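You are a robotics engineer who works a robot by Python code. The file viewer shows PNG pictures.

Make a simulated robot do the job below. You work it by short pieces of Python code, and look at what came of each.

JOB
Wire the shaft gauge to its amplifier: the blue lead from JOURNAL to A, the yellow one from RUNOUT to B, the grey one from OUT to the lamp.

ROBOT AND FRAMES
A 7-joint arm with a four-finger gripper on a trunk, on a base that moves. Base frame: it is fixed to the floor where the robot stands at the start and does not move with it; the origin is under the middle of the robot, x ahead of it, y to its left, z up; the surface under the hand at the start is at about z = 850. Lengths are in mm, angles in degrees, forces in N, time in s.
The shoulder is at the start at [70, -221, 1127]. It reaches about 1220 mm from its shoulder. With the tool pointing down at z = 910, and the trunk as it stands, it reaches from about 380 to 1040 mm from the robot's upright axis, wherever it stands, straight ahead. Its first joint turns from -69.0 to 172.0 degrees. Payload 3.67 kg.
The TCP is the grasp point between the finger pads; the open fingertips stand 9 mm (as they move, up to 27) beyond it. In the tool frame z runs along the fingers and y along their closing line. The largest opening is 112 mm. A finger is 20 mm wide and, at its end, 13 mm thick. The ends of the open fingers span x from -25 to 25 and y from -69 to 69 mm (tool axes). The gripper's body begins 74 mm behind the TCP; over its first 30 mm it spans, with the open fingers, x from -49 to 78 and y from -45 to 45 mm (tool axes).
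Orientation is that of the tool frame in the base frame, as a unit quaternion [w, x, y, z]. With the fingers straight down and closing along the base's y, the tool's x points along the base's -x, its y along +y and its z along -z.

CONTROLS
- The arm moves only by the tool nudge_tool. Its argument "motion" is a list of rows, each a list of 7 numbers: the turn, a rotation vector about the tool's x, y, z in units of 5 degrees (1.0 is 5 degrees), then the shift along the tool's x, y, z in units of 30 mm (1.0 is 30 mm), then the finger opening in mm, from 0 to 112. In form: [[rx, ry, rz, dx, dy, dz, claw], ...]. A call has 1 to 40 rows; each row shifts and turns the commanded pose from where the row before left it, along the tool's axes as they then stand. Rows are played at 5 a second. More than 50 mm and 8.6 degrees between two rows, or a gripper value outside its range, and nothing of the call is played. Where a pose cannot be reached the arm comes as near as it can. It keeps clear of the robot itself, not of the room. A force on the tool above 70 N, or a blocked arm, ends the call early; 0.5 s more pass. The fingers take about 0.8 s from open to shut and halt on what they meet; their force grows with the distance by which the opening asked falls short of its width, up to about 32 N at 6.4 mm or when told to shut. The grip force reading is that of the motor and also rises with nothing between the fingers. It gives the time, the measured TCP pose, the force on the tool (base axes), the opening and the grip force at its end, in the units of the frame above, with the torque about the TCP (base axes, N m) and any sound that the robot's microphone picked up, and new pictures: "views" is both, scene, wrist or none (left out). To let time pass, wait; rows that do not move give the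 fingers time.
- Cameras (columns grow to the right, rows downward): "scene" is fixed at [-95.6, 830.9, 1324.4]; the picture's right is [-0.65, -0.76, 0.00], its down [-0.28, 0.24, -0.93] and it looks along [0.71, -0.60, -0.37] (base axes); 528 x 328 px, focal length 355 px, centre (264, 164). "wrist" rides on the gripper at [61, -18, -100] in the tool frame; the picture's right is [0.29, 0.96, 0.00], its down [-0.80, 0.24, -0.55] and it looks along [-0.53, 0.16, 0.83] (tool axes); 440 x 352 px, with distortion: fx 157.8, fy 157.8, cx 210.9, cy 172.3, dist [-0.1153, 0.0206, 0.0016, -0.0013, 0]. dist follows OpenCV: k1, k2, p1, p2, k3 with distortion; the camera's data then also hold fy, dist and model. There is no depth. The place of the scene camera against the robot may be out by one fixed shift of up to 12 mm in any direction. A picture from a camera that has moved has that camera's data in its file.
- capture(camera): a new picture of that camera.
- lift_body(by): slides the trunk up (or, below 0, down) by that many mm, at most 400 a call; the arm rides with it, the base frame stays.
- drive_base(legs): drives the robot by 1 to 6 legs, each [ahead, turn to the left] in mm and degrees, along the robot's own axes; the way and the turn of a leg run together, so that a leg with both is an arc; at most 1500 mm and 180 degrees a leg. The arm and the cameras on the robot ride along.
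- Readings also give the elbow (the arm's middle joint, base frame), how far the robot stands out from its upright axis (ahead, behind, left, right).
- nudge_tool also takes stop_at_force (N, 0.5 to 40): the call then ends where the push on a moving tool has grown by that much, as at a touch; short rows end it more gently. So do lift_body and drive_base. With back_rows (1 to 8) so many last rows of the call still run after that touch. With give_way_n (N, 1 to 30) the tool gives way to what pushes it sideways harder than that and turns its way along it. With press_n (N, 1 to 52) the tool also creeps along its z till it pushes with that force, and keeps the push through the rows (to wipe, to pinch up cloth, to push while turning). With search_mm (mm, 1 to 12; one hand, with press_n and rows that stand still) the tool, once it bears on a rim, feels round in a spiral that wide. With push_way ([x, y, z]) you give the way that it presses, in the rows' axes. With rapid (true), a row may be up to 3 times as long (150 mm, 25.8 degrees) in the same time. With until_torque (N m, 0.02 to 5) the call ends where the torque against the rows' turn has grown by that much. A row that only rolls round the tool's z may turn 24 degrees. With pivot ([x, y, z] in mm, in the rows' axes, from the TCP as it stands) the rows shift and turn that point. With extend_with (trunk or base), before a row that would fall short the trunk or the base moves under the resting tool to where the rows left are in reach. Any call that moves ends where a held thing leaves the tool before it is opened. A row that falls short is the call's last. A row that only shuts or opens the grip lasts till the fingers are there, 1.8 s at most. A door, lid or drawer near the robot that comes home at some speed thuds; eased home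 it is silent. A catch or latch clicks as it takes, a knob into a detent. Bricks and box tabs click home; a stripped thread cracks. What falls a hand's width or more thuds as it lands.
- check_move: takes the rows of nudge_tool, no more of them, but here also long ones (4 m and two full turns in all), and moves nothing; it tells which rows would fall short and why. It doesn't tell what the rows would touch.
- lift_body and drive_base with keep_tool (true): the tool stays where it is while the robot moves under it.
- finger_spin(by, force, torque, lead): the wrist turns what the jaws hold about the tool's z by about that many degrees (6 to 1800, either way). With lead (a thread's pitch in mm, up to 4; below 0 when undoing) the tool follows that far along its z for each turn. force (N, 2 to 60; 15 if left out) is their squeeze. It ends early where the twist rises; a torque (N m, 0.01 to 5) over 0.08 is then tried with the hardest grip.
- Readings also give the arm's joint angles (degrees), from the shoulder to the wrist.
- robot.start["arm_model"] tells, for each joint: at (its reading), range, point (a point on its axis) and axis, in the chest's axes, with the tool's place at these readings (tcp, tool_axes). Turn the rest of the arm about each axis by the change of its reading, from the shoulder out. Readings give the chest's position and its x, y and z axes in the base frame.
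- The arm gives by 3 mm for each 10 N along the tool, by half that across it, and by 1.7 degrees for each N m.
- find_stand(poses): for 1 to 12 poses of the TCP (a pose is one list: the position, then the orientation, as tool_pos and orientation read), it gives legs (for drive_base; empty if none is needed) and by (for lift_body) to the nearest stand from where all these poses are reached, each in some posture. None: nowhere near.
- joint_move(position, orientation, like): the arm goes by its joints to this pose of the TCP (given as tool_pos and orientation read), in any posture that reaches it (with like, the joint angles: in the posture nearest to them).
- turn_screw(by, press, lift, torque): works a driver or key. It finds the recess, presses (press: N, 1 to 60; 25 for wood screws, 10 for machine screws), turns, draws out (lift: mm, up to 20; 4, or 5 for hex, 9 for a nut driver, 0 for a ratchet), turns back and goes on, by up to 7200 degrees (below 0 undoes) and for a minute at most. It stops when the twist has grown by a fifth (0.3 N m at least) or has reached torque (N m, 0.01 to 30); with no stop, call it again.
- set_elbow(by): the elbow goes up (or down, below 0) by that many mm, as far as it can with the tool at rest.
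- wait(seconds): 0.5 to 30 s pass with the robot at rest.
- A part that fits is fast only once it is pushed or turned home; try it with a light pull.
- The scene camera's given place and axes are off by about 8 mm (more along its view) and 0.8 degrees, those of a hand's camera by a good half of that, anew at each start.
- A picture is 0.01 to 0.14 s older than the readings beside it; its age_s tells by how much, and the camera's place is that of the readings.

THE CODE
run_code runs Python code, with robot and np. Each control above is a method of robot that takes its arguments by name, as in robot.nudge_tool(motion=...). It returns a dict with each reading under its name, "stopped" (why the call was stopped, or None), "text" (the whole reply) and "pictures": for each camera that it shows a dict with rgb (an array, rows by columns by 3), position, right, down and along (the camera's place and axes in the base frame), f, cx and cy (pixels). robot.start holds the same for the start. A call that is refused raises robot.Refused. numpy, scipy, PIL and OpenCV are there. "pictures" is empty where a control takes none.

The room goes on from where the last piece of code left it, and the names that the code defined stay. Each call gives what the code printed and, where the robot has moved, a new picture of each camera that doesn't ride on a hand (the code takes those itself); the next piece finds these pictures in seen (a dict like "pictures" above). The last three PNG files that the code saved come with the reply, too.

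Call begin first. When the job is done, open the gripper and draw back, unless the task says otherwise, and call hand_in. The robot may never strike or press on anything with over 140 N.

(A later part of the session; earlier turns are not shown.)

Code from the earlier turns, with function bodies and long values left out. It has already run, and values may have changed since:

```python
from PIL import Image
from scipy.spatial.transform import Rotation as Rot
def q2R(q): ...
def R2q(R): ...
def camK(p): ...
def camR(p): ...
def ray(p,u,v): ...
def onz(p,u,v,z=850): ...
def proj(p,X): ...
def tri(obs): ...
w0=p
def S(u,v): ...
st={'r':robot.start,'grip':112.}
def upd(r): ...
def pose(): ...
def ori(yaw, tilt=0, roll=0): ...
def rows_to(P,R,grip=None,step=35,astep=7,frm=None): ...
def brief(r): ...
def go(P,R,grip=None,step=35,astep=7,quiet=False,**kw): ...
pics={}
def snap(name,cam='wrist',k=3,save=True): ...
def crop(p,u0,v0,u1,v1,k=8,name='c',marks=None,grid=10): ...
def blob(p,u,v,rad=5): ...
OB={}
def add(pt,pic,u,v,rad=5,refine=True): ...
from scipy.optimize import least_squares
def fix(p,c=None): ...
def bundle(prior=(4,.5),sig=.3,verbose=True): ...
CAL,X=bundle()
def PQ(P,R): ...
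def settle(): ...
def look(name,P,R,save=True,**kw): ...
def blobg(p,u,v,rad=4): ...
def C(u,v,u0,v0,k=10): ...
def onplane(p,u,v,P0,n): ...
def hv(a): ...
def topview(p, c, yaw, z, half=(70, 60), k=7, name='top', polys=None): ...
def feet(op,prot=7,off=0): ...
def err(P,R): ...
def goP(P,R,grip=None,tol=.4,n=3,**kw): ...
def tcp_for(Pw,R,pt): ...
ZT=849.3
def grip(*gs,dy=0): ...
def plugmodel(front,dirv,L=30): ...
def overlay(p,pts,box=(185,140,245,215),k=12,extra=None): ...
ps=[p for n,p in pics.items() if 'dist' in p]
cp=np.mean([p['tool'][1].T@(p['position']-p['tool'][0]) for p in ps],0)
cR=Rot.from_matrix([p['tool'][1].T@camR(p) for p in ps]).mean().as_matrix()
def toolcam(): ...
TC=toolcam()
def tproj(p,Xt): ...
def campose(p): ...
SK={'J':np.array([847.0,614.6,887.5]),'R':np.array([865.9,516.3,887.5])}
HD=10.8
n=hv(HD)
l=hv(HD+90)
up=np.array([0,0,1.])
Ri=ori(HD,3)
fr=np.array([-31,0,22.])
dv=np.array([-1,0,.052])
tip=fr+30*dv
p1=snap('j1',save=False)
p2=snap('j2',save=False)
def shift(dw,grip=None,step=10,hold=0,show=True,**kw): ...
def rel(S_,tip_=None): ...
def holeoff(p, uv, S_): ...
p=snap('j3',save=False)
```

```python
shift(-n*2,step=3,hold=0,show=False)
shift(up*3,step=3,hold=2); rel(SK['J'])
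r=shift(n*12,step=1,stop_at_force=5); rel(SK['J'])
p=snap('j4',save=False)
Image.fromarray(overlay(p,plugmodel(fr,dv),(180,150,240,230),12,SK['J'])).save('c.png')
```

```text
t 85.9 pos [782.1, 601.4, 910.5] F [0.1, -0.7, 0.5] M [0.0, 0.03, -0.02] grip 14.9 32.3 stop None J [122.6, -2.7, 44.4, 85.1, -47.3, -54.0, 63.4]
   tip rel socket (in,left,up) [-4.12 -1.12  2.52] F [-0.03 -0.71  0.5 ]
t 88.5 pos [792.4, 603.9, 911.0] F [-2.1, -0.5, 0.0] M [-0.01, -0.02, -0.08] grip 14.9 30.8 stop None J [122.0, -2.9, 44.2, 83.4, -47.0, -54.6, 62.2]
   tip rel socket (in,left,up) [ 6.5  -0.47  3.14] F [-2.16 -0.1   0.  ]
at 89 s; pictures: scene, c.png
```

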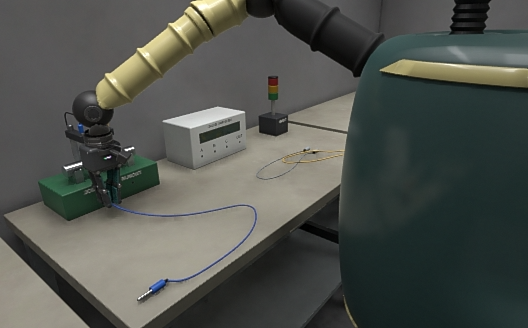

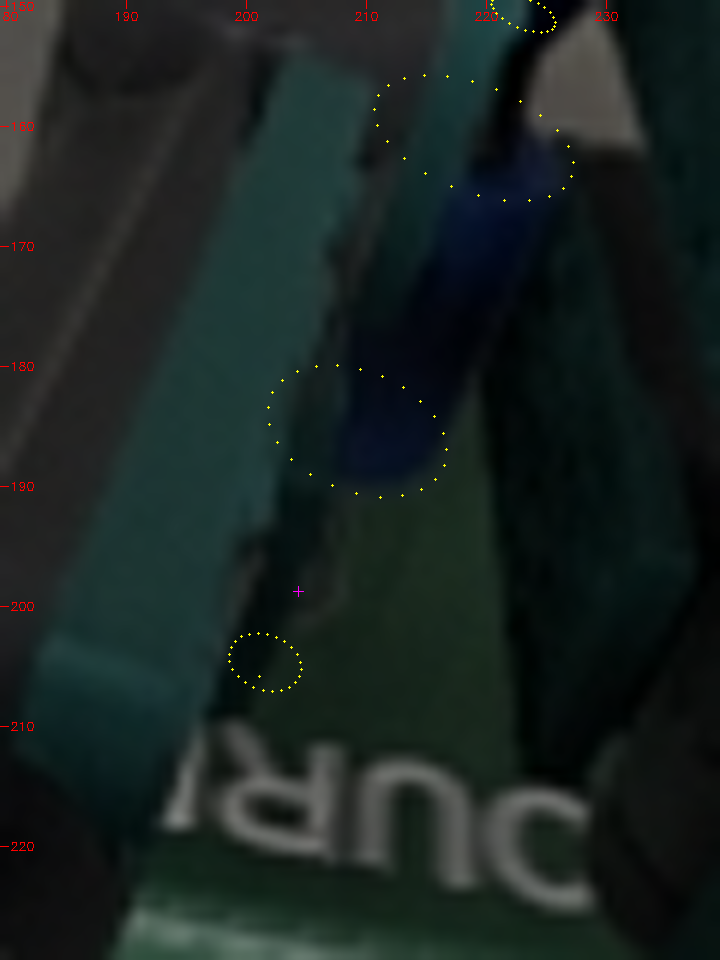

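```python
for i in range(6):
    r=shift(n*3,step=1,hold=3,show=False,stop_at_force=15); rel(SK['J']); print(r['stopped'],r['moment'],[k for k in r if 'sound' in k or 'heard' in k])
    if r['stopped']: break
print(r['text'])
p=snap('j5',save=False)
Image.fromarray(overlay(p,plugmodel(fr,dv),(180,150,240,230),12,SK['J'])).save('c.png')
```

```text
tip rel socket (in,left,up) [ 9.81 -2.    4.02] F [-3.9  -0.17  0.4 ]
None [0.0, 0.0, -0.03] []
   tip rel socket (in,left,up) [12.9  -1.51  2.73] F [-3.18  0.4   1.1 ]
None [0.01, -0.01, 0.04] []
   tip rel socket (in,left,up) [14.7  -1.14  2.93] F [-4.7  1.   2.1]
None [0.0, 0.0, 0.04] []
   tip rel socket (in,left,up) [15.07 -1.21  2.27] F [-9.54 -0.93  0.9 ]
None [-0.03, 0.12, -0.1] []
   tip rel socket (in,left,up) [19.68 -1.25  2.55] F [-9.54 -0.93  1.1 ]
None [-0.05, 0.12, -0.04] []
   tip rel socket (in,left,up) [21.65 -1.46  3.06] F [-8.07 -1.21  1.2 ]
None [-0.02, 0.09, -0.06] []
time: 97.1
tool_pos: [807.6, 605.7, 911.3]
orientation: [0.023, -0.094, 0.995, 0.0]
ft_force: [-7.7, -2.7, 1.2]
mean force: [-9.05, -2.48, 0.66]
moment: [-0.02, 0.09, -0.06]
grip_width: 14.9
grip_force: 30.6
joint angles: [120.9, -3.1, 44.1, 80.6, -46.3, -56.0, 60.3]
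elbow: [626.7, 225.8, 1372.5]
joints allow a turn about the tool's z of: [120.0, -240.0]
trunk travel left (down, up): [-575.0, 265.0]
robot x, y, heading: [74.8, 260.9, 13.7]
stands out: [847.0, 280.0, 300.0, 300.0]
chest position: [75.7, 262.5, 1127.7]
chest axes: [[0.9718, 0.2358, 0.0004], [-0.2358, 0.9718, 0.0002], [-0.0004, -0.0003, 1.0]]
at 97 s; pictures: scene, c.png
```

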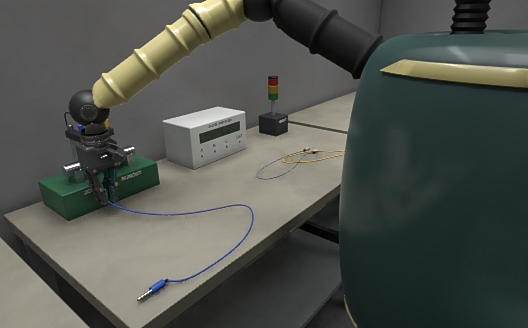

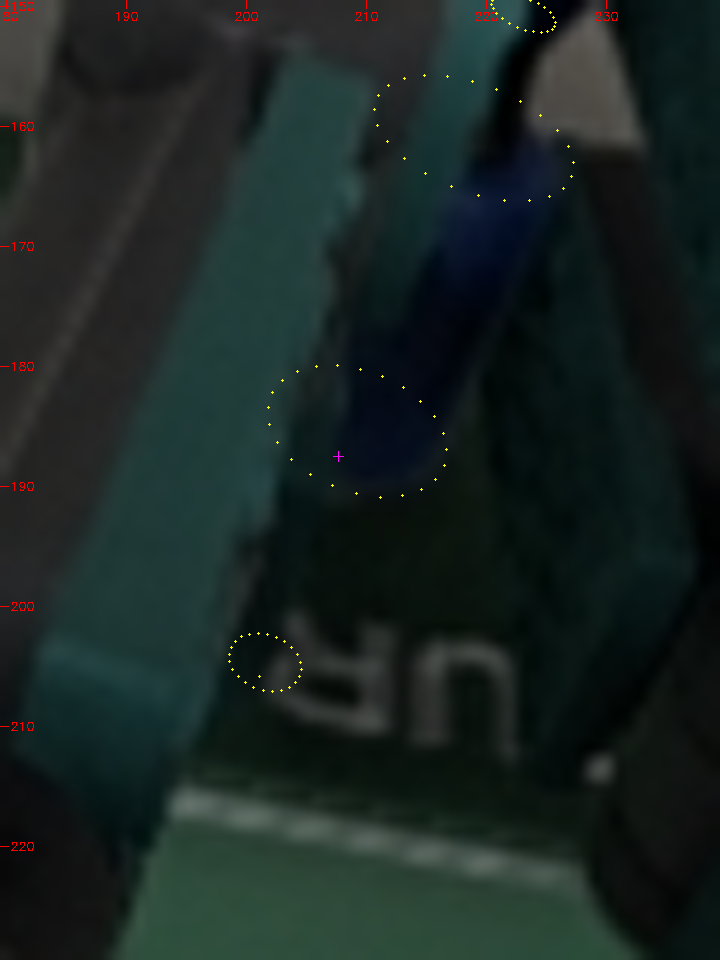

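```python
def extra(r):
    std=('time','tool_pos','orientation','ft_force','mean force','moment','grip_','joint','elbow','trunk','robot x','stands','chest')
    return [x for x in r['text'].split('\n') if not x.startswith(std)]
for i in range(6):
    r=shift(n*1.5,step=.75,hold=4,show=False); rel(SK['J']); Fm=np.array(r['mean force']); print('    mean',Fm@n,extra(r))
    if Fm@n<-17: break
p=snap('j6',save=False)
Image.fromarray(overlay(p,plugmodel(fr,dv),(180,150,240,230),12,SK['J'])).save('c.png')
```

```text
tip rel socket (in,left,up) [23.59 -2.22  2.53] F [-9.61  0.31  1.9 ]
    mean -8.864388730101469 []
   tip rel socket (in,left,up) [24.74 -1.28  1.84] F [-8.93 -0.94  0.1 ]
    mean -9.252941320714502 []
   tip rel socket (in,left,up) [27.83 -0.32  2.88] F [-11.84  -0.69   2.5 ]
    mean -11.374857540390034 ['heard: snap']
   tip rel socket (in,left,up) [27.85 -0.33  2.74] F [-13.77  -0.12   0.2 ]
    mean -12.81313977348978 []
   tip rel socket (in,left,up) [27.85 -0.33  2.84] F [-14.55  -2.11   0.2 ]
    mean -15.912014734625702 []
   tip rel socket (in,left,up) [27.87 -0.23  2.84] F [-18.9  -2.5   2.6]
    mean -20.211036782728772 []
at 105 s; pictures: scene, c.png
```

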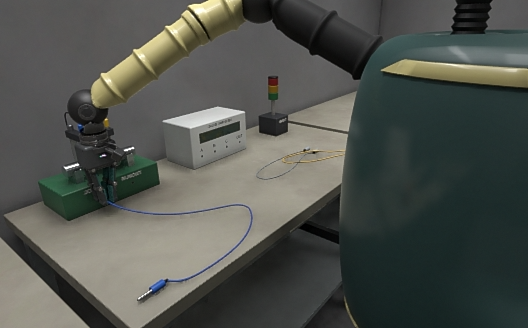

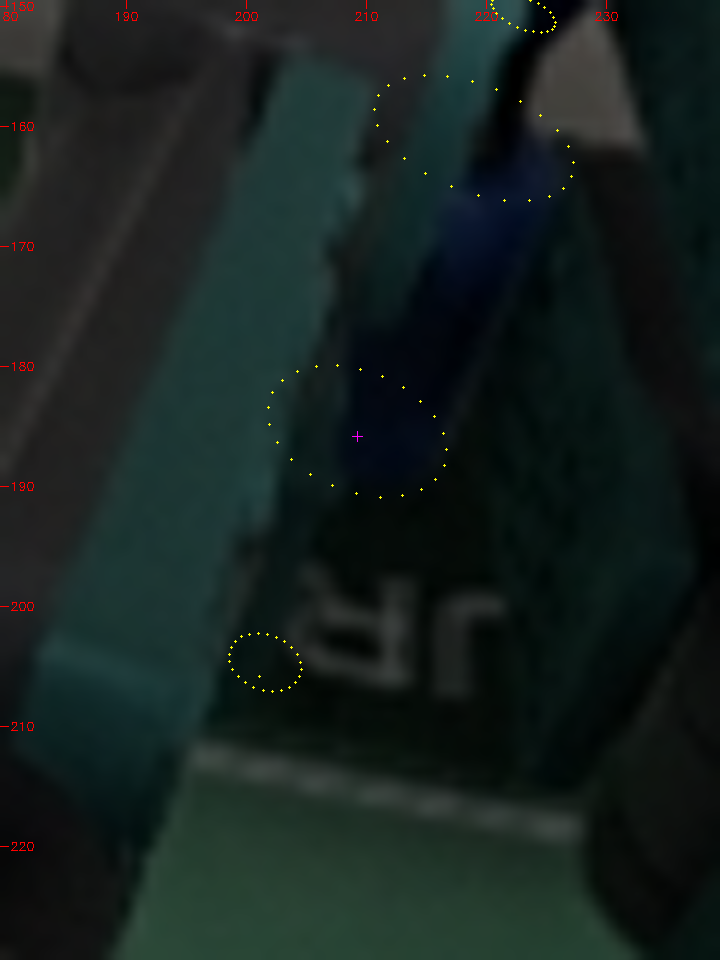

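```python
def unload(target=2.0,maxn=10):
    for i in range(maxn):
        Fm=np.array(settle()['mean force'])@n
        if Fm>target-1: break
        shift(-n*min(3,max(.5,(target-Fm)*.25)),step=1,hold=2,show=False)
    print('axial force',Fm); return Fm
unload(3); rel(SK['J'])
shift(n*1,hold=2,show=False)
grip(20,28,34)
shift(up*50,step=10); shift(-n*40,step=20); grip(80); settle()
snap('j7')
```

```text
axial force 3.322868629623808
   tip rel socket (in,left,up) [27.65 -1.23  1.96] F [4.03 1.37 0.  ]
t 113.5 pos [812.5, 607.7, 909.7] F [-0.5, 0.7, 0.3] M [0.03, -0.01, -0.01] grip 33.8 0.2 stop None J [120.5, -3.0, 44.3, 80.2, -47.1, -56.0, 60.4]
t 115.0 pos [813.6, 606.9, 962.0] F [0.5, 0.1, 0.0] M [-0.04, -0.01, -0.01] grip 33.8 0.1 stop None J [123.3, -2.0, 46.2, 79.7, -45.5, -59.6, 59.2]
t 115.8 pos [771.1, 599.3, 960.6] F [-0.2, 0.1, 0.0] M [-0.01, 0.0, -0.02] grip 33.8 0.1 stop None J [126.2, -1.4, 46.5, 86.4, -46.1, -56.8, 63.3]
t 116.5 pos [771.3, 599.3, 960.2] F [0.3, 0.1, -0.1] M [0.02, 0.02, 0.02] grip 79.5 0.0 stop None J [126.1, -1.4, 46.5, 86.3, -46.1, -56.8, 63.2]
at 117 s; pictures: scene, j7.png
```

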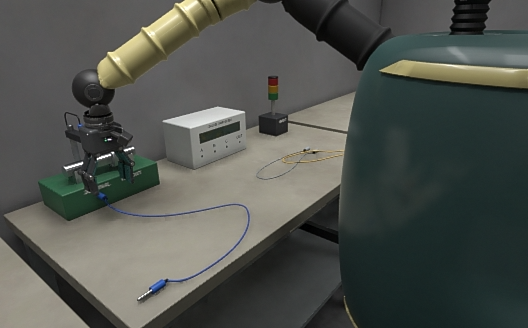

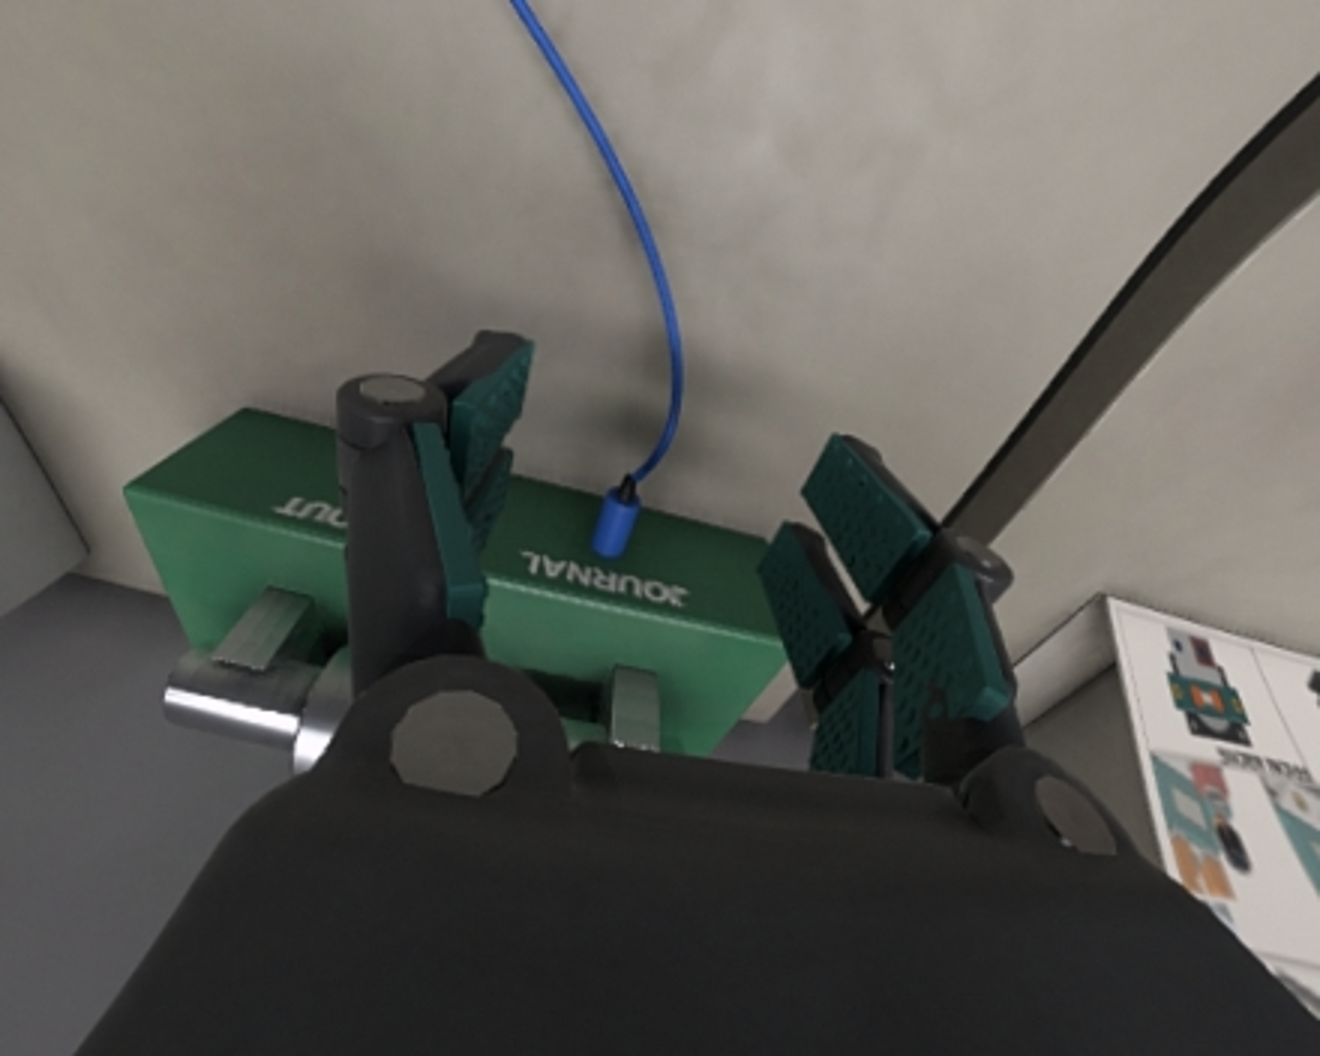

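```python
go([740,560,1000],ori(11,10),grip=112)
look('h1',[770,200,1020],ori(11,20),save=False)
look('h2',[835,225,940],ori(-15,15),save=False)
look('h3',[850,90,940],ori(35,15),save=False)
look('h4',[860,110,925],ori(0,10),save=False)
ims=[]
for nm in ['h1','h2','h3','h4']:
    p=fix(pics[nm]); ims.append(crop(p,110,110,310,240,4,None,marks=proj(p,[X[k] for k in ('A','B','C','OUT')]),grid=20))
Image.fromarray(np.vstack([np.hstack(ims[:2]),np.hstack(ims[2:])])).save('c.png')
```

```text
t 117.9 pos [741.3, 562.0, 998.0] F [-0.5, 0.6, -1.2] M [0.0, 0.01, 0.02] grip 111.7 0.1 stop None J [135.4, 0.6, 44.3, 98.2, -49.6, -49.2, 69.1]
  err [ 1.3  2.  -2. ] [ 0.29 -0.12  0.32]
t 120.5 pos [771.2, 198.6, 1023.9] F [0.3, 1.1, -0.6] M [-0.03, -0.05, -0.02] grip 111.9 0.1 stop None J [155.2, 28.6, 19.1, 125.2, -71.0, -36.6, 63.7]
  err [ 1.2 -1.4  3.9] [ 0.    0.45 -0.04]
t 122.2 pos [833.4, 225.8, 940.3] F [-0.1, -0.1, 0.1] M [0.02, 0.01, 0.0] grip 111.9 0.0 stop None J [142.7, 17.7, 18.1, 113.8, -64.1, -36.5, 85.3]
  err [-1.6  0.8  0.3] [ 0.05 -0.09 -0.42]
t 124.9 pos [849.3, 88.9, 938.4] F [-0.4, -0.3, 0.2] M [0.0, 0.02, 0.0] grip 111.9 0.0 stop None J [144.6, 46.5, 18.9, 113.9, -69.4, -42.1, 19.3]
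  err [-0.7 -1.1 -1.6] [ 0.06  0.2  -0.23]
t 127.1 pos [859.9, 111.8, 924.9] F [0.8, -0.1, 0.3] M [-0.07, -0.02, -0.01] grip 111.5 0.0 stop None J [142.1, 34.3, 16.1, 111.0, -64.7, -41.6, 55.4]
  err [-0.1  1.8 -0.1] [0.09 0.02 0.24]
at 128 s; pictures: scene, c.png
```

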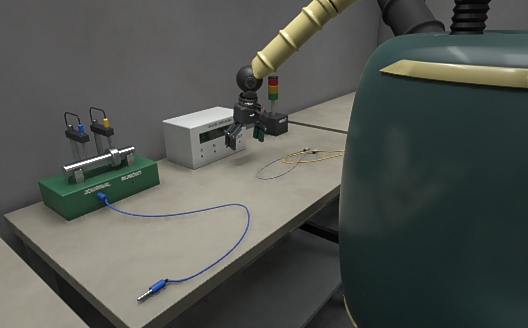

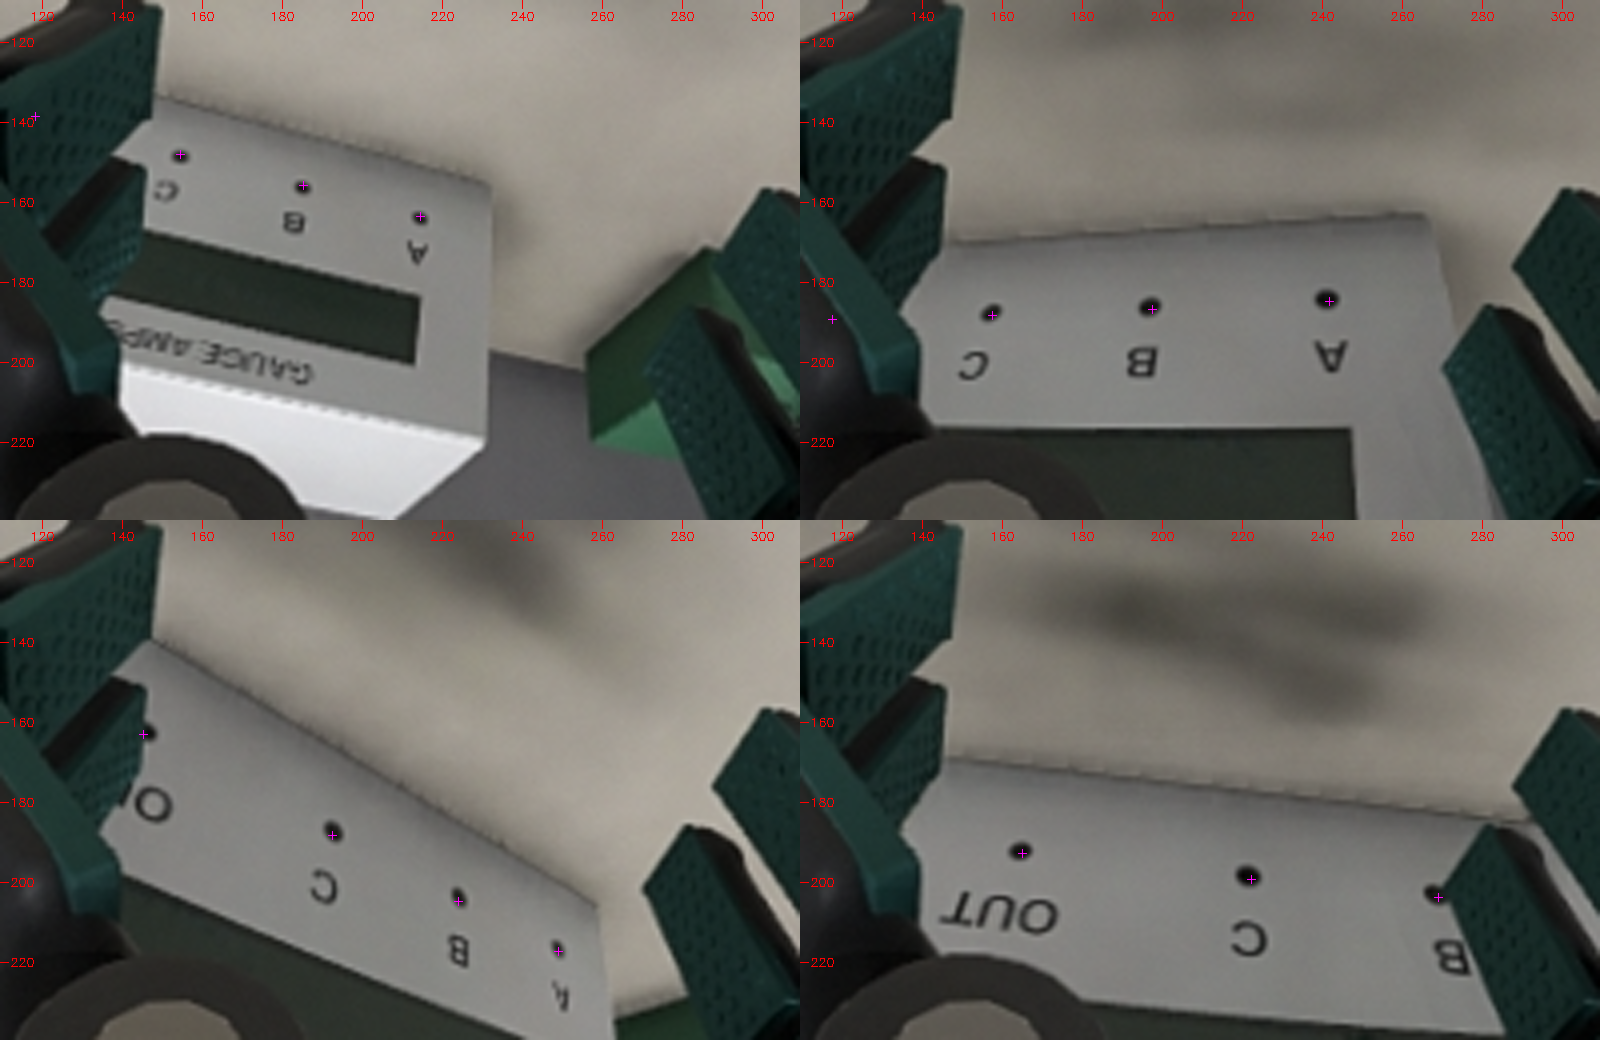

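```python
for nm,ks in dict(h1='A B C',h2='A B C',h3='A B C',h4='C OUT',g1='A B',g2='A B C',f14='C OUT').items():
    for k in ks.split():
        uv=proj(fix(pics[nm]),X[k])[0]
        if nm[0]=='g': uv=uv+[2.5,.5]
        OB[k][nm]=blob(pics[nm],*uv,3 if nm in('g1','g2','h1','f14') else 4)
OB['J']['j1']=(202.05,219.83);OB['J']['j2']=(208.4,210.15)
OB['R']['b8']=blobg(pics['b8'],*S(346,656),4)
FT=[((-56,25),(150.2,110.8)),((-56,5),(147.3,138.8)),((-56,-5),(146.2,151.2)),((-56,-25),(144.6,172.6)),((56,25),(301.0,156.2)),((56,5),(287.7,176.2)),((56,-5),(281.3,185.6)),((56,-25),(270.2,201.8))]
def fix(p,c=None):
    c=CAL if c is None else c
    q=dict(p); Rc=camR(p); R=p['tool'][1]
    q['position']=p['position']+R@c[:3]
    Rn=Rc@Rot.from_rotvec(np.radians(c[3:6])).as_matrix()
    q['right'],q['down'],q['along']=Rn.T
    if len(c)>6:
        q['f']=q['fy']=p['f']+c[6]; q['dist']=np.array(p['dist'])+np.array([c[7],0,0,0,0]); q['cx']=p['cx']+c[8]; q['cy']=p['cy']+c[9]
    return q
def bundle2(pri):
    keys=list(OB); names=sorted({n_ for k in keys for n_ in OB[k]})
    X0=np.array([tri([(pics[n_],*uv) for n_,uv in OB[k].items()])[0] for k in keys])
    q0=dict(w0); q0['position']=cp.copy(); q0['right'],q0['down'],q0['along']=cR.T; q0['tool']=(np.zeros(3),np.eye(3))
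    nk=3*len(keys)
    def res(x):
        c=x[:10];Xs=x[10:10+nk].reshape(-1,3);dp=x[10+nk:].reshape(-1,3);out=[]
        fp={}
        for n_,d in zip(names,dp):
            fp[n_]=fix(pics[n_],c); fp[n_]['position']=fp[n_]['position']+d
        for k,Xk in zip(keys,Xs):
            for n_,uv in OB[k].items(): out.extend((proj(fp[n_],Xk)[0]-uv)/.2)
        t=fix(q0,c)
        for (y,x_),uv in FT: out.extend((proj(t,[x_,y,9])[0]-uv)/.8)
        return np.r_[out,c/pri,dp.ravel()/.7]
    s=least_squares(res,np.r_[np.zeros(10),X0.ravel(),np.zeros(3*len(names))])
    sd=np.sqrt(np.diag(np.linalg.inv(s.jac.T@s.jac)))
    print('cal',s.x[:10],'\nsd',sd[:10],'chi2',2*s.cost,len(s.fun)-len(s.x))
    Xs=dict(zip(keys,s.x[10:10+nk].reshape(-1,3)))
    for k in keys: print(k,Xs[k])
    return s.x[:10],Xs
c1,X1=bundle2(np.array([5,5,5,.5,.5,.5,.01,1e-4,.01,.01]))
c2,X2=bundle2(np.array([5,5,5,.5,.5,.5,2,.02,2,2]))
```

```text
cal [-3.78 -5.84  5.84 -0.39 -0.17 -0.05 -0.   -0.   -0.   -0.  ] 
sd [0.29 0.3  0.38 0.08 0.08 0.05 0.01 0.   0.01 0.01] chi2 44.00812663650654 102
A [914.5  255.02 888.28]
B [925.62 196.02 888.31]
C [936.71 137.07 888.39]
OUT [949.63  68.48 888.6 ]
J [846.33 613.24 887.91]
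R [864.78 514.78 888.16]
cal [-3.86 -6.02  6.04 -0.19 -0.09 -0.03  0.01 -0.    0.03 -0.64] 
sd [0.46 0.33 0.62 0.26 0.22 0.06 0.61 0.   0.65 0.77] chi2 40.749608006764184 102
A [914.5  255.07 888.38]
B [925.45 196.01 888.5 ]
C [936.5  137.14 888.58]
OUT [949.44  68.66 888.73]
J [846.21 613.23 888.  ]
R [864.72 514.97 888.14]
at 128 s; pictures: none, as the robot has not moved
```

```python
CAL=c1[:6].copy(); TC=toolcam()
SK={k:np.array([*(X1[k]-n*1.2)[:2],889.3]) for k in X1}; print(SK)
go([740,200,1010],ori(11,5)); go([560,520,1000],ori(60,3))
look('k1',[452,655,925],ori(102,0),save=False)
look('k2',[462,650,920],ori(40,-5),save=False)
Pf=np.array([443.7,649.6,856.4])
Image.fromarray(np.hstack([topview(fix(pics[nm]),Pf,102.5,856.4,half=(80,60),name=None,polys=feet(34)) for nm in('k1','k2')])).save('top.png')
```

```text
{'A': array([913.32, 254.79, 889.3 ]), 'B': array([924.44, 195.79, 889.3 ]), 'C': array([935.53, 136.84, 889.3 ]), 'OUT': array([948.45,  68.26, 889.3 ]), 'J': array([845.16, 613.01, 889.3 ]), 'R': array([863.6 , 514.55, 889.3 ])}
t 129.2 pos [739.7, 199.6, 1009.1] F [-1.0, 0.6, 0.2] M [0.01, -0.02, -0.01] grip 111.8 0.1 stop None J [150.9, 31.7, 24.3, 121.9, -56.4, -49.5, 52.5]
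  err [-0.3 -0.4 -0.9] [ 0.01 -0.18 -0.32]
t 131.9 pos [561.3, 520.8, 1001.0] F [-0.2, 0.0, -0.1] M [-0.01, -0.03, -0.04] grip 112.0 0.1 stop None J [137.1, 7.4, 55.8, 117.5, -52.9, -50.6, 36.4]
  err [1.3 0.8 1. ] [-0.3   0.05 -0.  ]
t 133.8 pos [451.9, 655.1, 925.9] F [-0.6, 0.0, 0.2] M [-0.02, -0.01, -0.03] grip 111.6 0.1 stop None J [126.1, -9.0, 65.0, 108.6, -58.8, -53.7, 10.5]
  err [-0.1  0.1  0.9] [ 0.22  0.27 -0.07]
t 136.4 pos [460.6, 650.0, 921.0] F [-0.2, 0.4, -0.5] M [0.0, -0.01, 0.01] grip 112.2 0.0 stop None J [133.4, -13.9, 57.3, 105.7, -40.3, -49.1, 57.6]
  err [-1.4  0.   1. ] [-0.37 -0.01 -0.07]
at 137 s; pictures: scene, top.png
```

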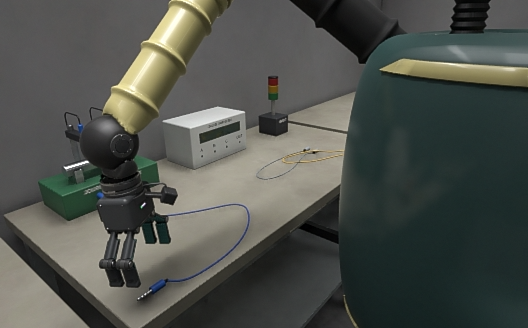

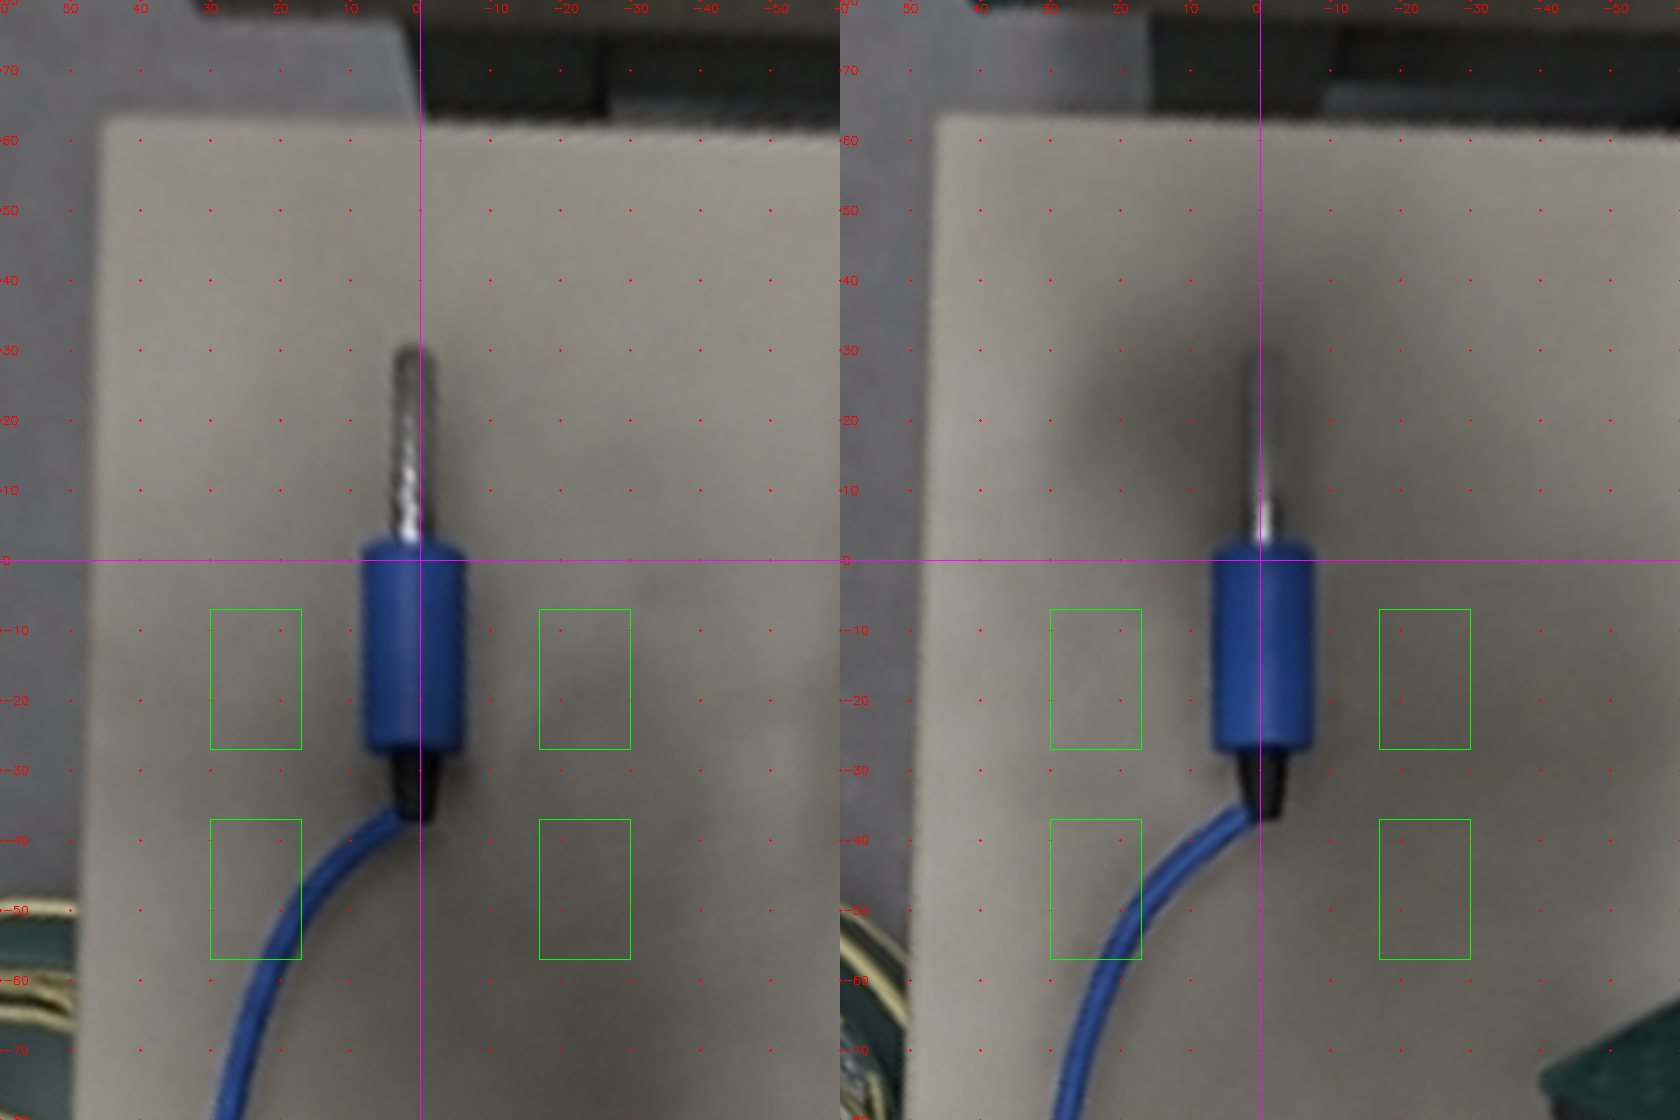

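```python
def both(p,Pf,hd,op,prot,zc=856.4,box=(150,100,290,240)):
    a=topview(fix(p),Pf,hd,zc,name=None,polys=feet(op,prot)); b=crop(p,*box,7,None)
    Image.fromarray(np.hstack([a,b])).save('top.png')
def grasp_pose(Pf,hd,tilt,prot,clear=.4):
    R=ori(hd,tilt); c=R@[-25,0,23]   # front corner of the pad at the height of the plug's axis
    P=np.array(Pf,float)-hv(hd)*prot-c
    P[2]=ZT+clear-(R@[25,0,27])[2]
    return P,R
def inhand(Pf,hd):
    P,R=pose(); v=P+R@[-25,0,23]-Pf
    print('   pad corner rel plug front: along %.1f left %.1f; rear tip clearance %.1f'%(v@hv(hd),v@hv(hd+90),(P+R@[25,0,27])[2]-ZT))
def approach(Pf,hd,tilt,prot,op,h=25,name='pre'):
    P,R=grasp_pose(Pf,hd,tilt,prot)
    go(P+[0,0,h+15],R,grip=op,quiet=True); settle()
    go(P+[0,0,h],R,quiet=True); settle()
    go(P+[0,0,5],R,step=7,quiet=True,stop_at_force=6); settle(); 
    r=go(P,R,step=2,quiet=True,stop_at_force=5); settle(); brief(st['r']); print(r['stopped']); inhand(Pf,hd)
    p=snap(name,save=False); both(p,Pf,hd,op,prot); return p
Pf=Pf+hv(102.5)*1.3+hv(192.5)*.5; hd=102
go([455,640,930],ori(hd,4),grip=56)
approach(Pf,hd,4,7.5,56)
```

```text
t 139.2 pos [455.2, 640.2, 928.9] F [-0.1, 0.1, -0.1] M [0.03, -0.03, -0.02] grip 55.6 0.0 stop None J [126.7, -6.1, 64.5, 112.1, -61.5, -49.6, 11.9]
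  err [ 0.2  0.2 -1.1] [-0.06 -0.26  0.01]
t 144.6 pos [450.1, 619.1, 880.2] F [-0.8, -0.1, 0.1] M [-0.01, -0.01, -0.03] grip 55.6 0.0 stop None J [125.6, -7.2, 60.3, 115.3, -65.7, -43.9, 15.4]
None
   pad corner rel plug front: along -5.8 left -0.4; rear tip clearance 2.1
at 145 s; pictures: scene, top.png
```

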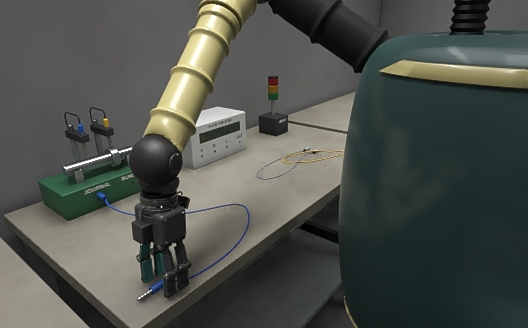

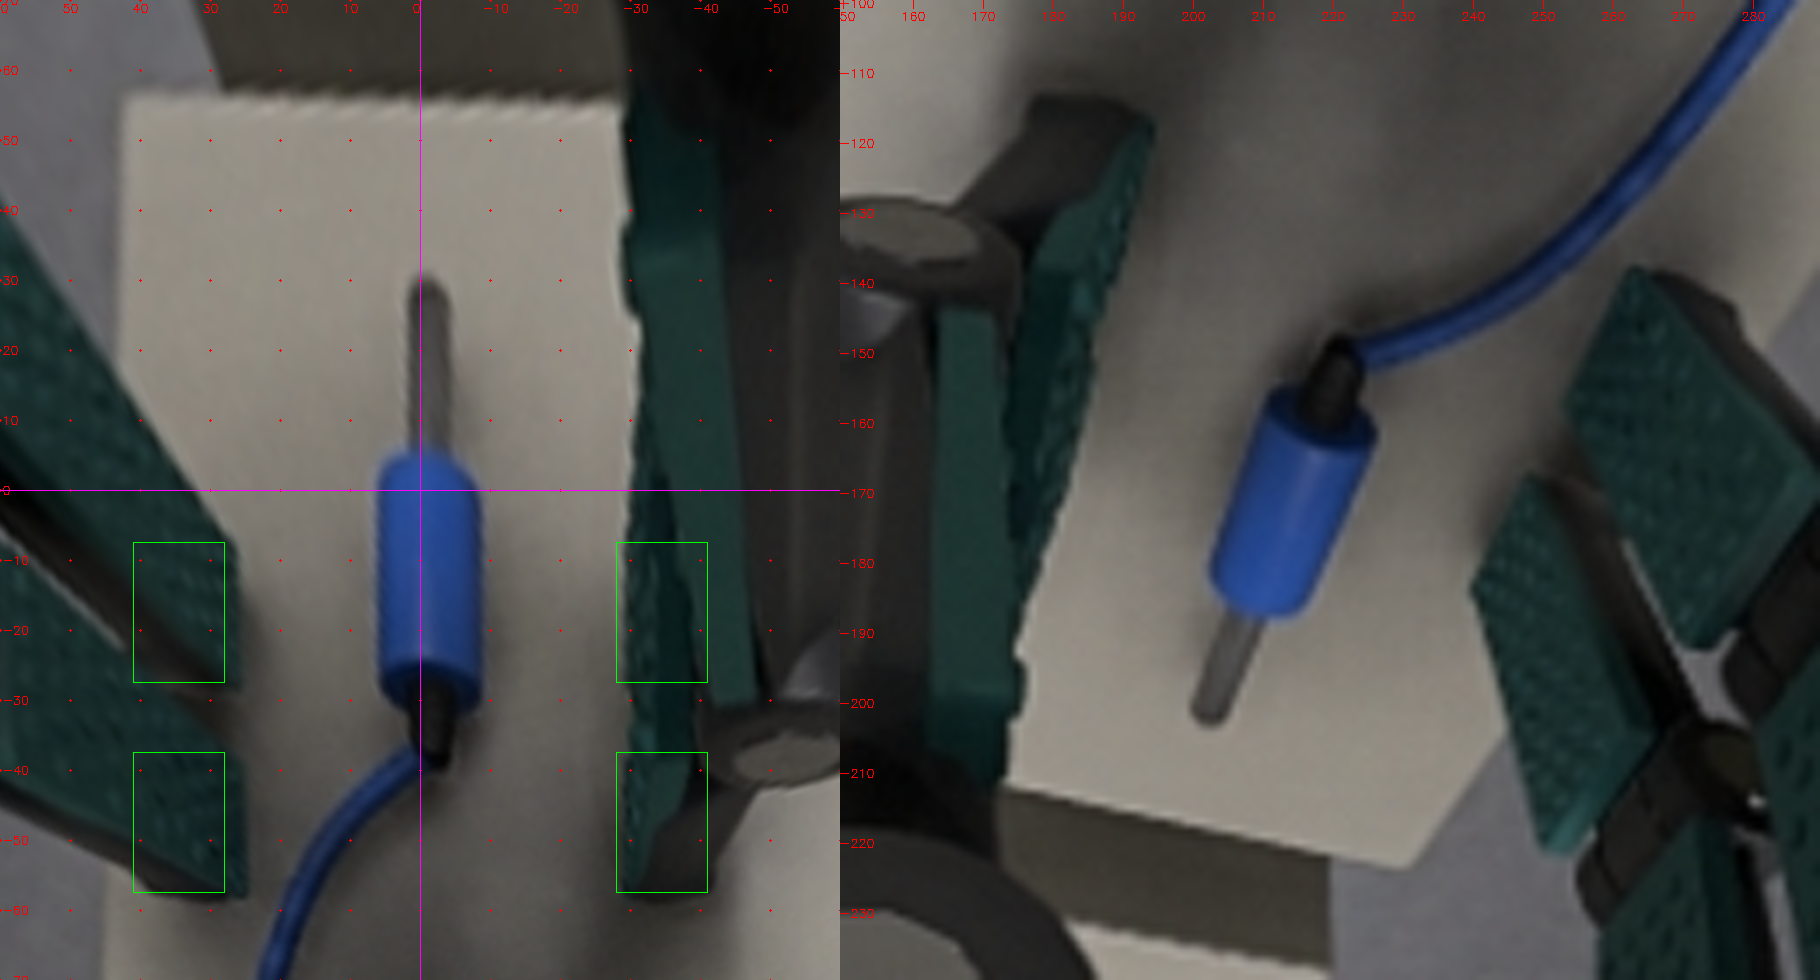

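```python
shift(-hv(hd)*2-up*1.2,hold=2); inhand(Pf,hd)
grip(50,44,38,32,26); p1=snap('k4',save=False)
grip(21,17,12,0,0); settle(); p2=snap('k5',save=False); inhand(Pf,hd)
Image.fromarray(np.hstack([crop(p,170,110,270,230,8,None) for p in (p1,p2)])).save('c.png')
```

```text
t 145.3 pos [450.8, 617.7, 877.6] F [-0.7, -0.2, 0.4] M [0.01, 0.03, -0.01] grip 55.6 0.1 stop None J [125.6, -7.2, 60.1, 115.5, -65.9, -43.7, 15.5]
   pad corner rel plug front: along -7.3 left -0.8; rear tip clearance -0.5
t 147.7 pos [451.1, 615.9, 878.2] F [-0.3, -0.1, 3.7] M [-0.1, -0.04, 0.0] grip 25.7 0.0 stop None J [125.7, -7.3, 60.2, 115.3, -65.5, -44.2, 15.3]
t 149.7 pos [450.9, 616.4, 877.9] F [0.3, 0.4, -0.3] M [0.01, 0.01, -0.05] grip 15.2 30.2 stop None J [125.5, -7.2, 60.2, 115.3, -65.4, -44.0, 15.2]
   pad corner rel plug front: along -8.7 left -0.6; rear tip clearance -0.2
at 150 s; pictures: scene, c.png
```

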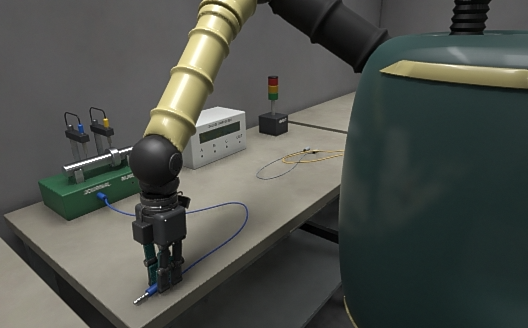

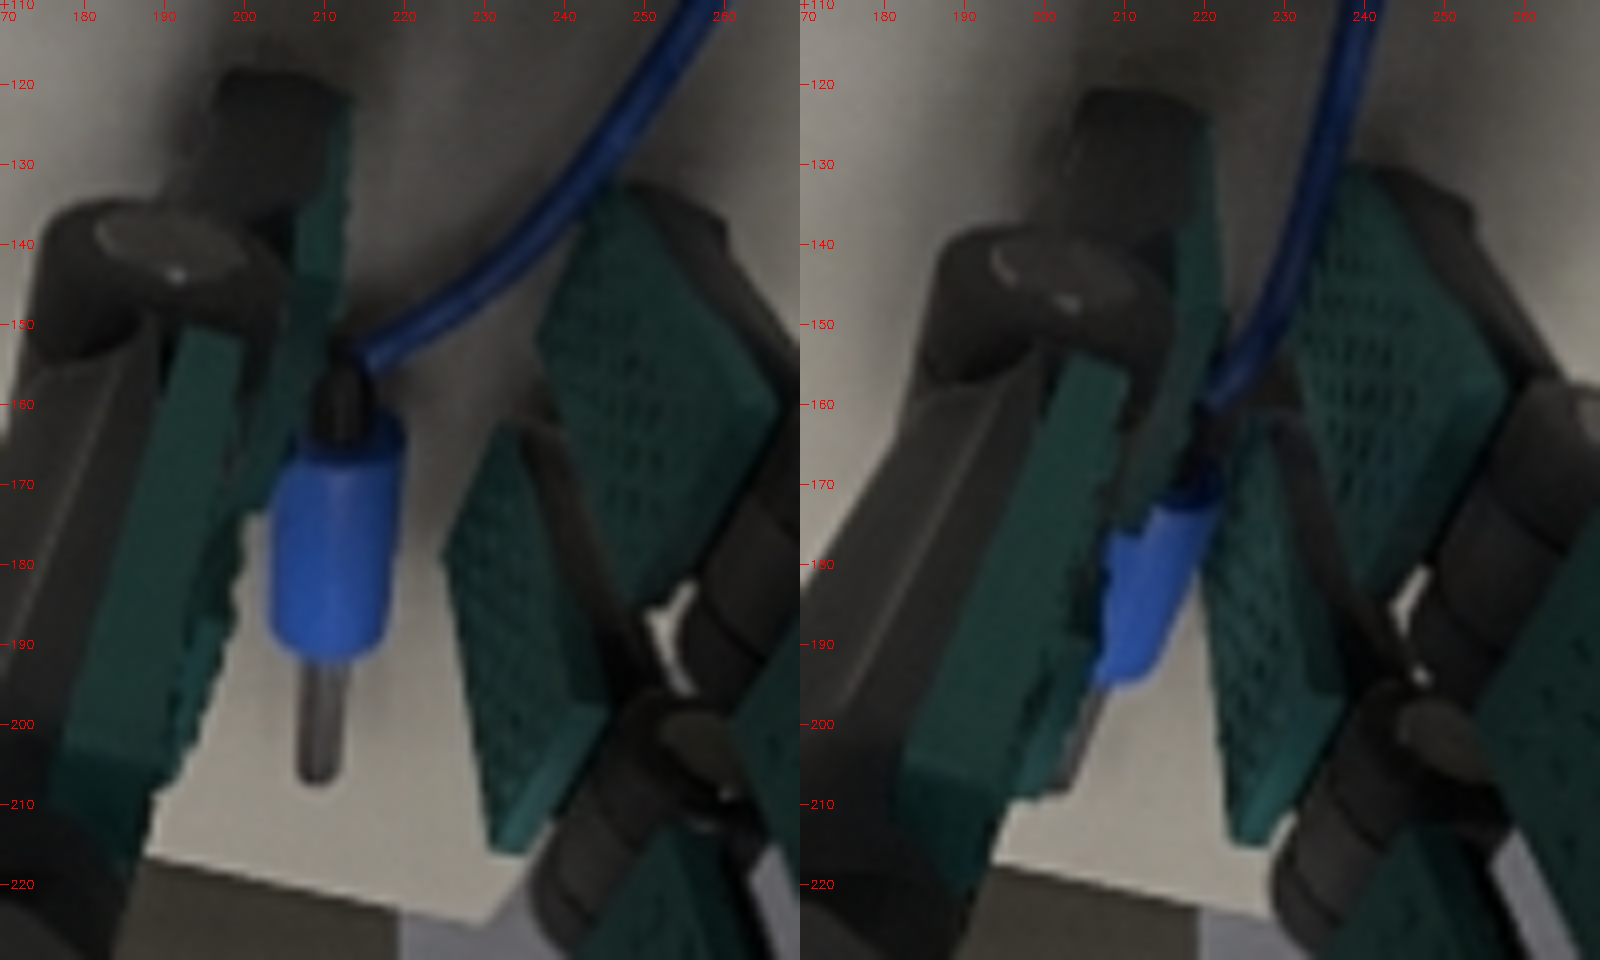

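```python
def feats(fr,dv):
    m=tproj(None,plugmodel(fr,dv)); 
    t=np.array(fr)+np.array(dv)/np.linalg.norm(dv)*26.83; c=tproj(None,t)[0]; rr=3.17*157.8/np.linalg.norm(t-TC['position'])
    return np.array([m[24:48,1].max(),m[:24,1].max(),c[1]+rr])
def fitplug(obs,z0,tilt):
    def res(x):
        d=np.array([-np.cos(np.radians(x[2])),0,np.sin(np.radians(x[2]))])
        return np.r_[(feats([x[0],0,x[1]],d)-obs)/.4,(x[1]-(z0+(-x[0]-25)*np.tan(np.radians(tilt))))/.7,(x[2]-tilt)/1.5]
    s=least_squares(res,[-33,z0,tilt]); x=s.x
    print('fit',x,s.fun); return np.array([x[0],0,x[1]]),np.array([-np.cos(np.radians(x[2])),0,np.sin(np.radians(x[2]))])
def z0_for(tilt): # tool z of a plug lying on the table, at tool x=-25, with the rear corner touching
    t=np.radians(tilt); return 27-(7.15-50*np.sin(t))/np.cos(t)
print(z0_for(3),z0_for(4))
a,b=fitplug([166,189.7,205.7],z0_for(3),3); print('first grasp tip',a+30*b)
fr,dv=fitplug([172.5,195,208.6],z0_for(4),4); tip=fr+30*dv; print(tip)
shift(up*35,step=8); settle(); p3=snap('k6',save=False)
Image.fromarray(np.hstack([overlay(p,plugmodel(fr,dv),(180,150,240,230),12) for p in(p2,p3)])).save('c.png')
```

```text
22.460576690266926 23.32888102589514
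fit [-31.79  22.94   3.63] [-0.43  0.6  -0.07  0.18  0.42]
first grasp tip [-61.73   0.    24.84]
fit [-39.02  24.33   4.86] [ 0.21 -0.71  0.56  0.03  0.57]
[-68.91   0.    26.87]
t 151.5 pos [451.2, 616.5, 912.9] F [0.7, -0.5, 0.1] M [0.01, -0.01, 0.02] grip 15.2 31.0 stop None J [127.1, -5.2, 62.7, 115.4, -62.8, -46.7, 13.4]
at 152 s; pictures: scene, c.png
```

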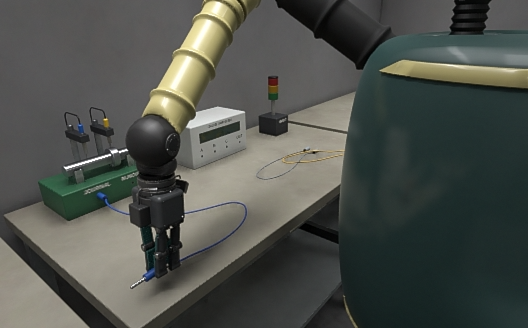

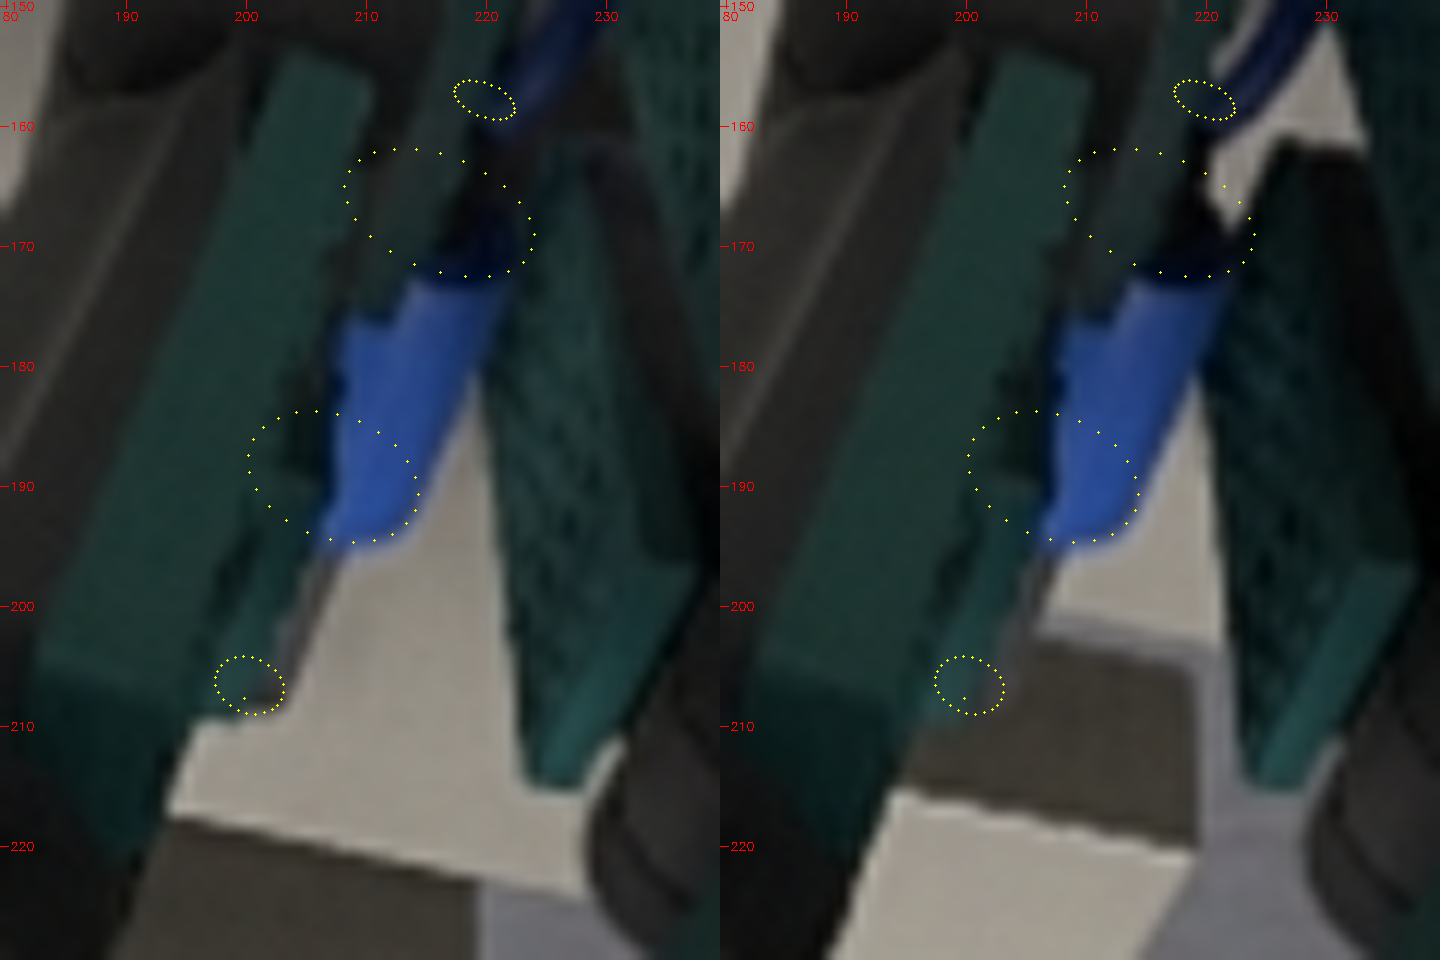

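```python
SK={k:np.array([*(X1[k]-n*.5)[:2],888.6]) for k in X1}
Ri=ori(HD,4.5)
go([500,480,980],ori(80,4),step=20,astep=5)
go([590,300,980],ori(40,4),step=20,astep=5)
s1=snap('s1','scene',save=False)
go([740,230,940],Ri,step=20,astep=5); settle()
s2=snap('s2','scene',save=False)
Image.fromarray(np.hstack([crop(p,60,90,340,300,3,None,grid=0) for p in(s1,s2)])).save('s.png')
snap('k7')
```

```text
t 154.3 pos [500.5, 478.2, 979.7] F [0.0, 0.2, -0.7] M [-0.03, 0.0, -0.04] grip 15.2 31.0 stop None J [137.6, 10.4, 57.6, 128.1, -59.5, -46.4, 26.3]
  err [ 0.5 -1.8 -0.3] [-0.11 -0.14  0.25]
t 156.7 pos [587.0, 302.1, 980.1] F [1.1, 0.2, -1.1] M [0.02, 0.05, -0.05] grip 15.2 31.1 stop None J [148.2, 24.9, 37.0, 135.3, -60.9, -43.3, 48.0]
  err [-3.   2.1  0.1] [ 0.09  0.13 -0.08]
t 159.0 pos [743.0, 229.1, 940.8] F [-0.6, 0.1, -0.1] M [0.03, -0.01, 0.01] grip 15.2 30.8 stop None J [143.7, 27.2, 24.2, 121.5, -60.3, -42.2, 57.6]
  err [ 3.  -0.9  0.8] [ 0.16 -0.2   0.11]
at 159 s; pictures: scene, s.png, k7.png
```

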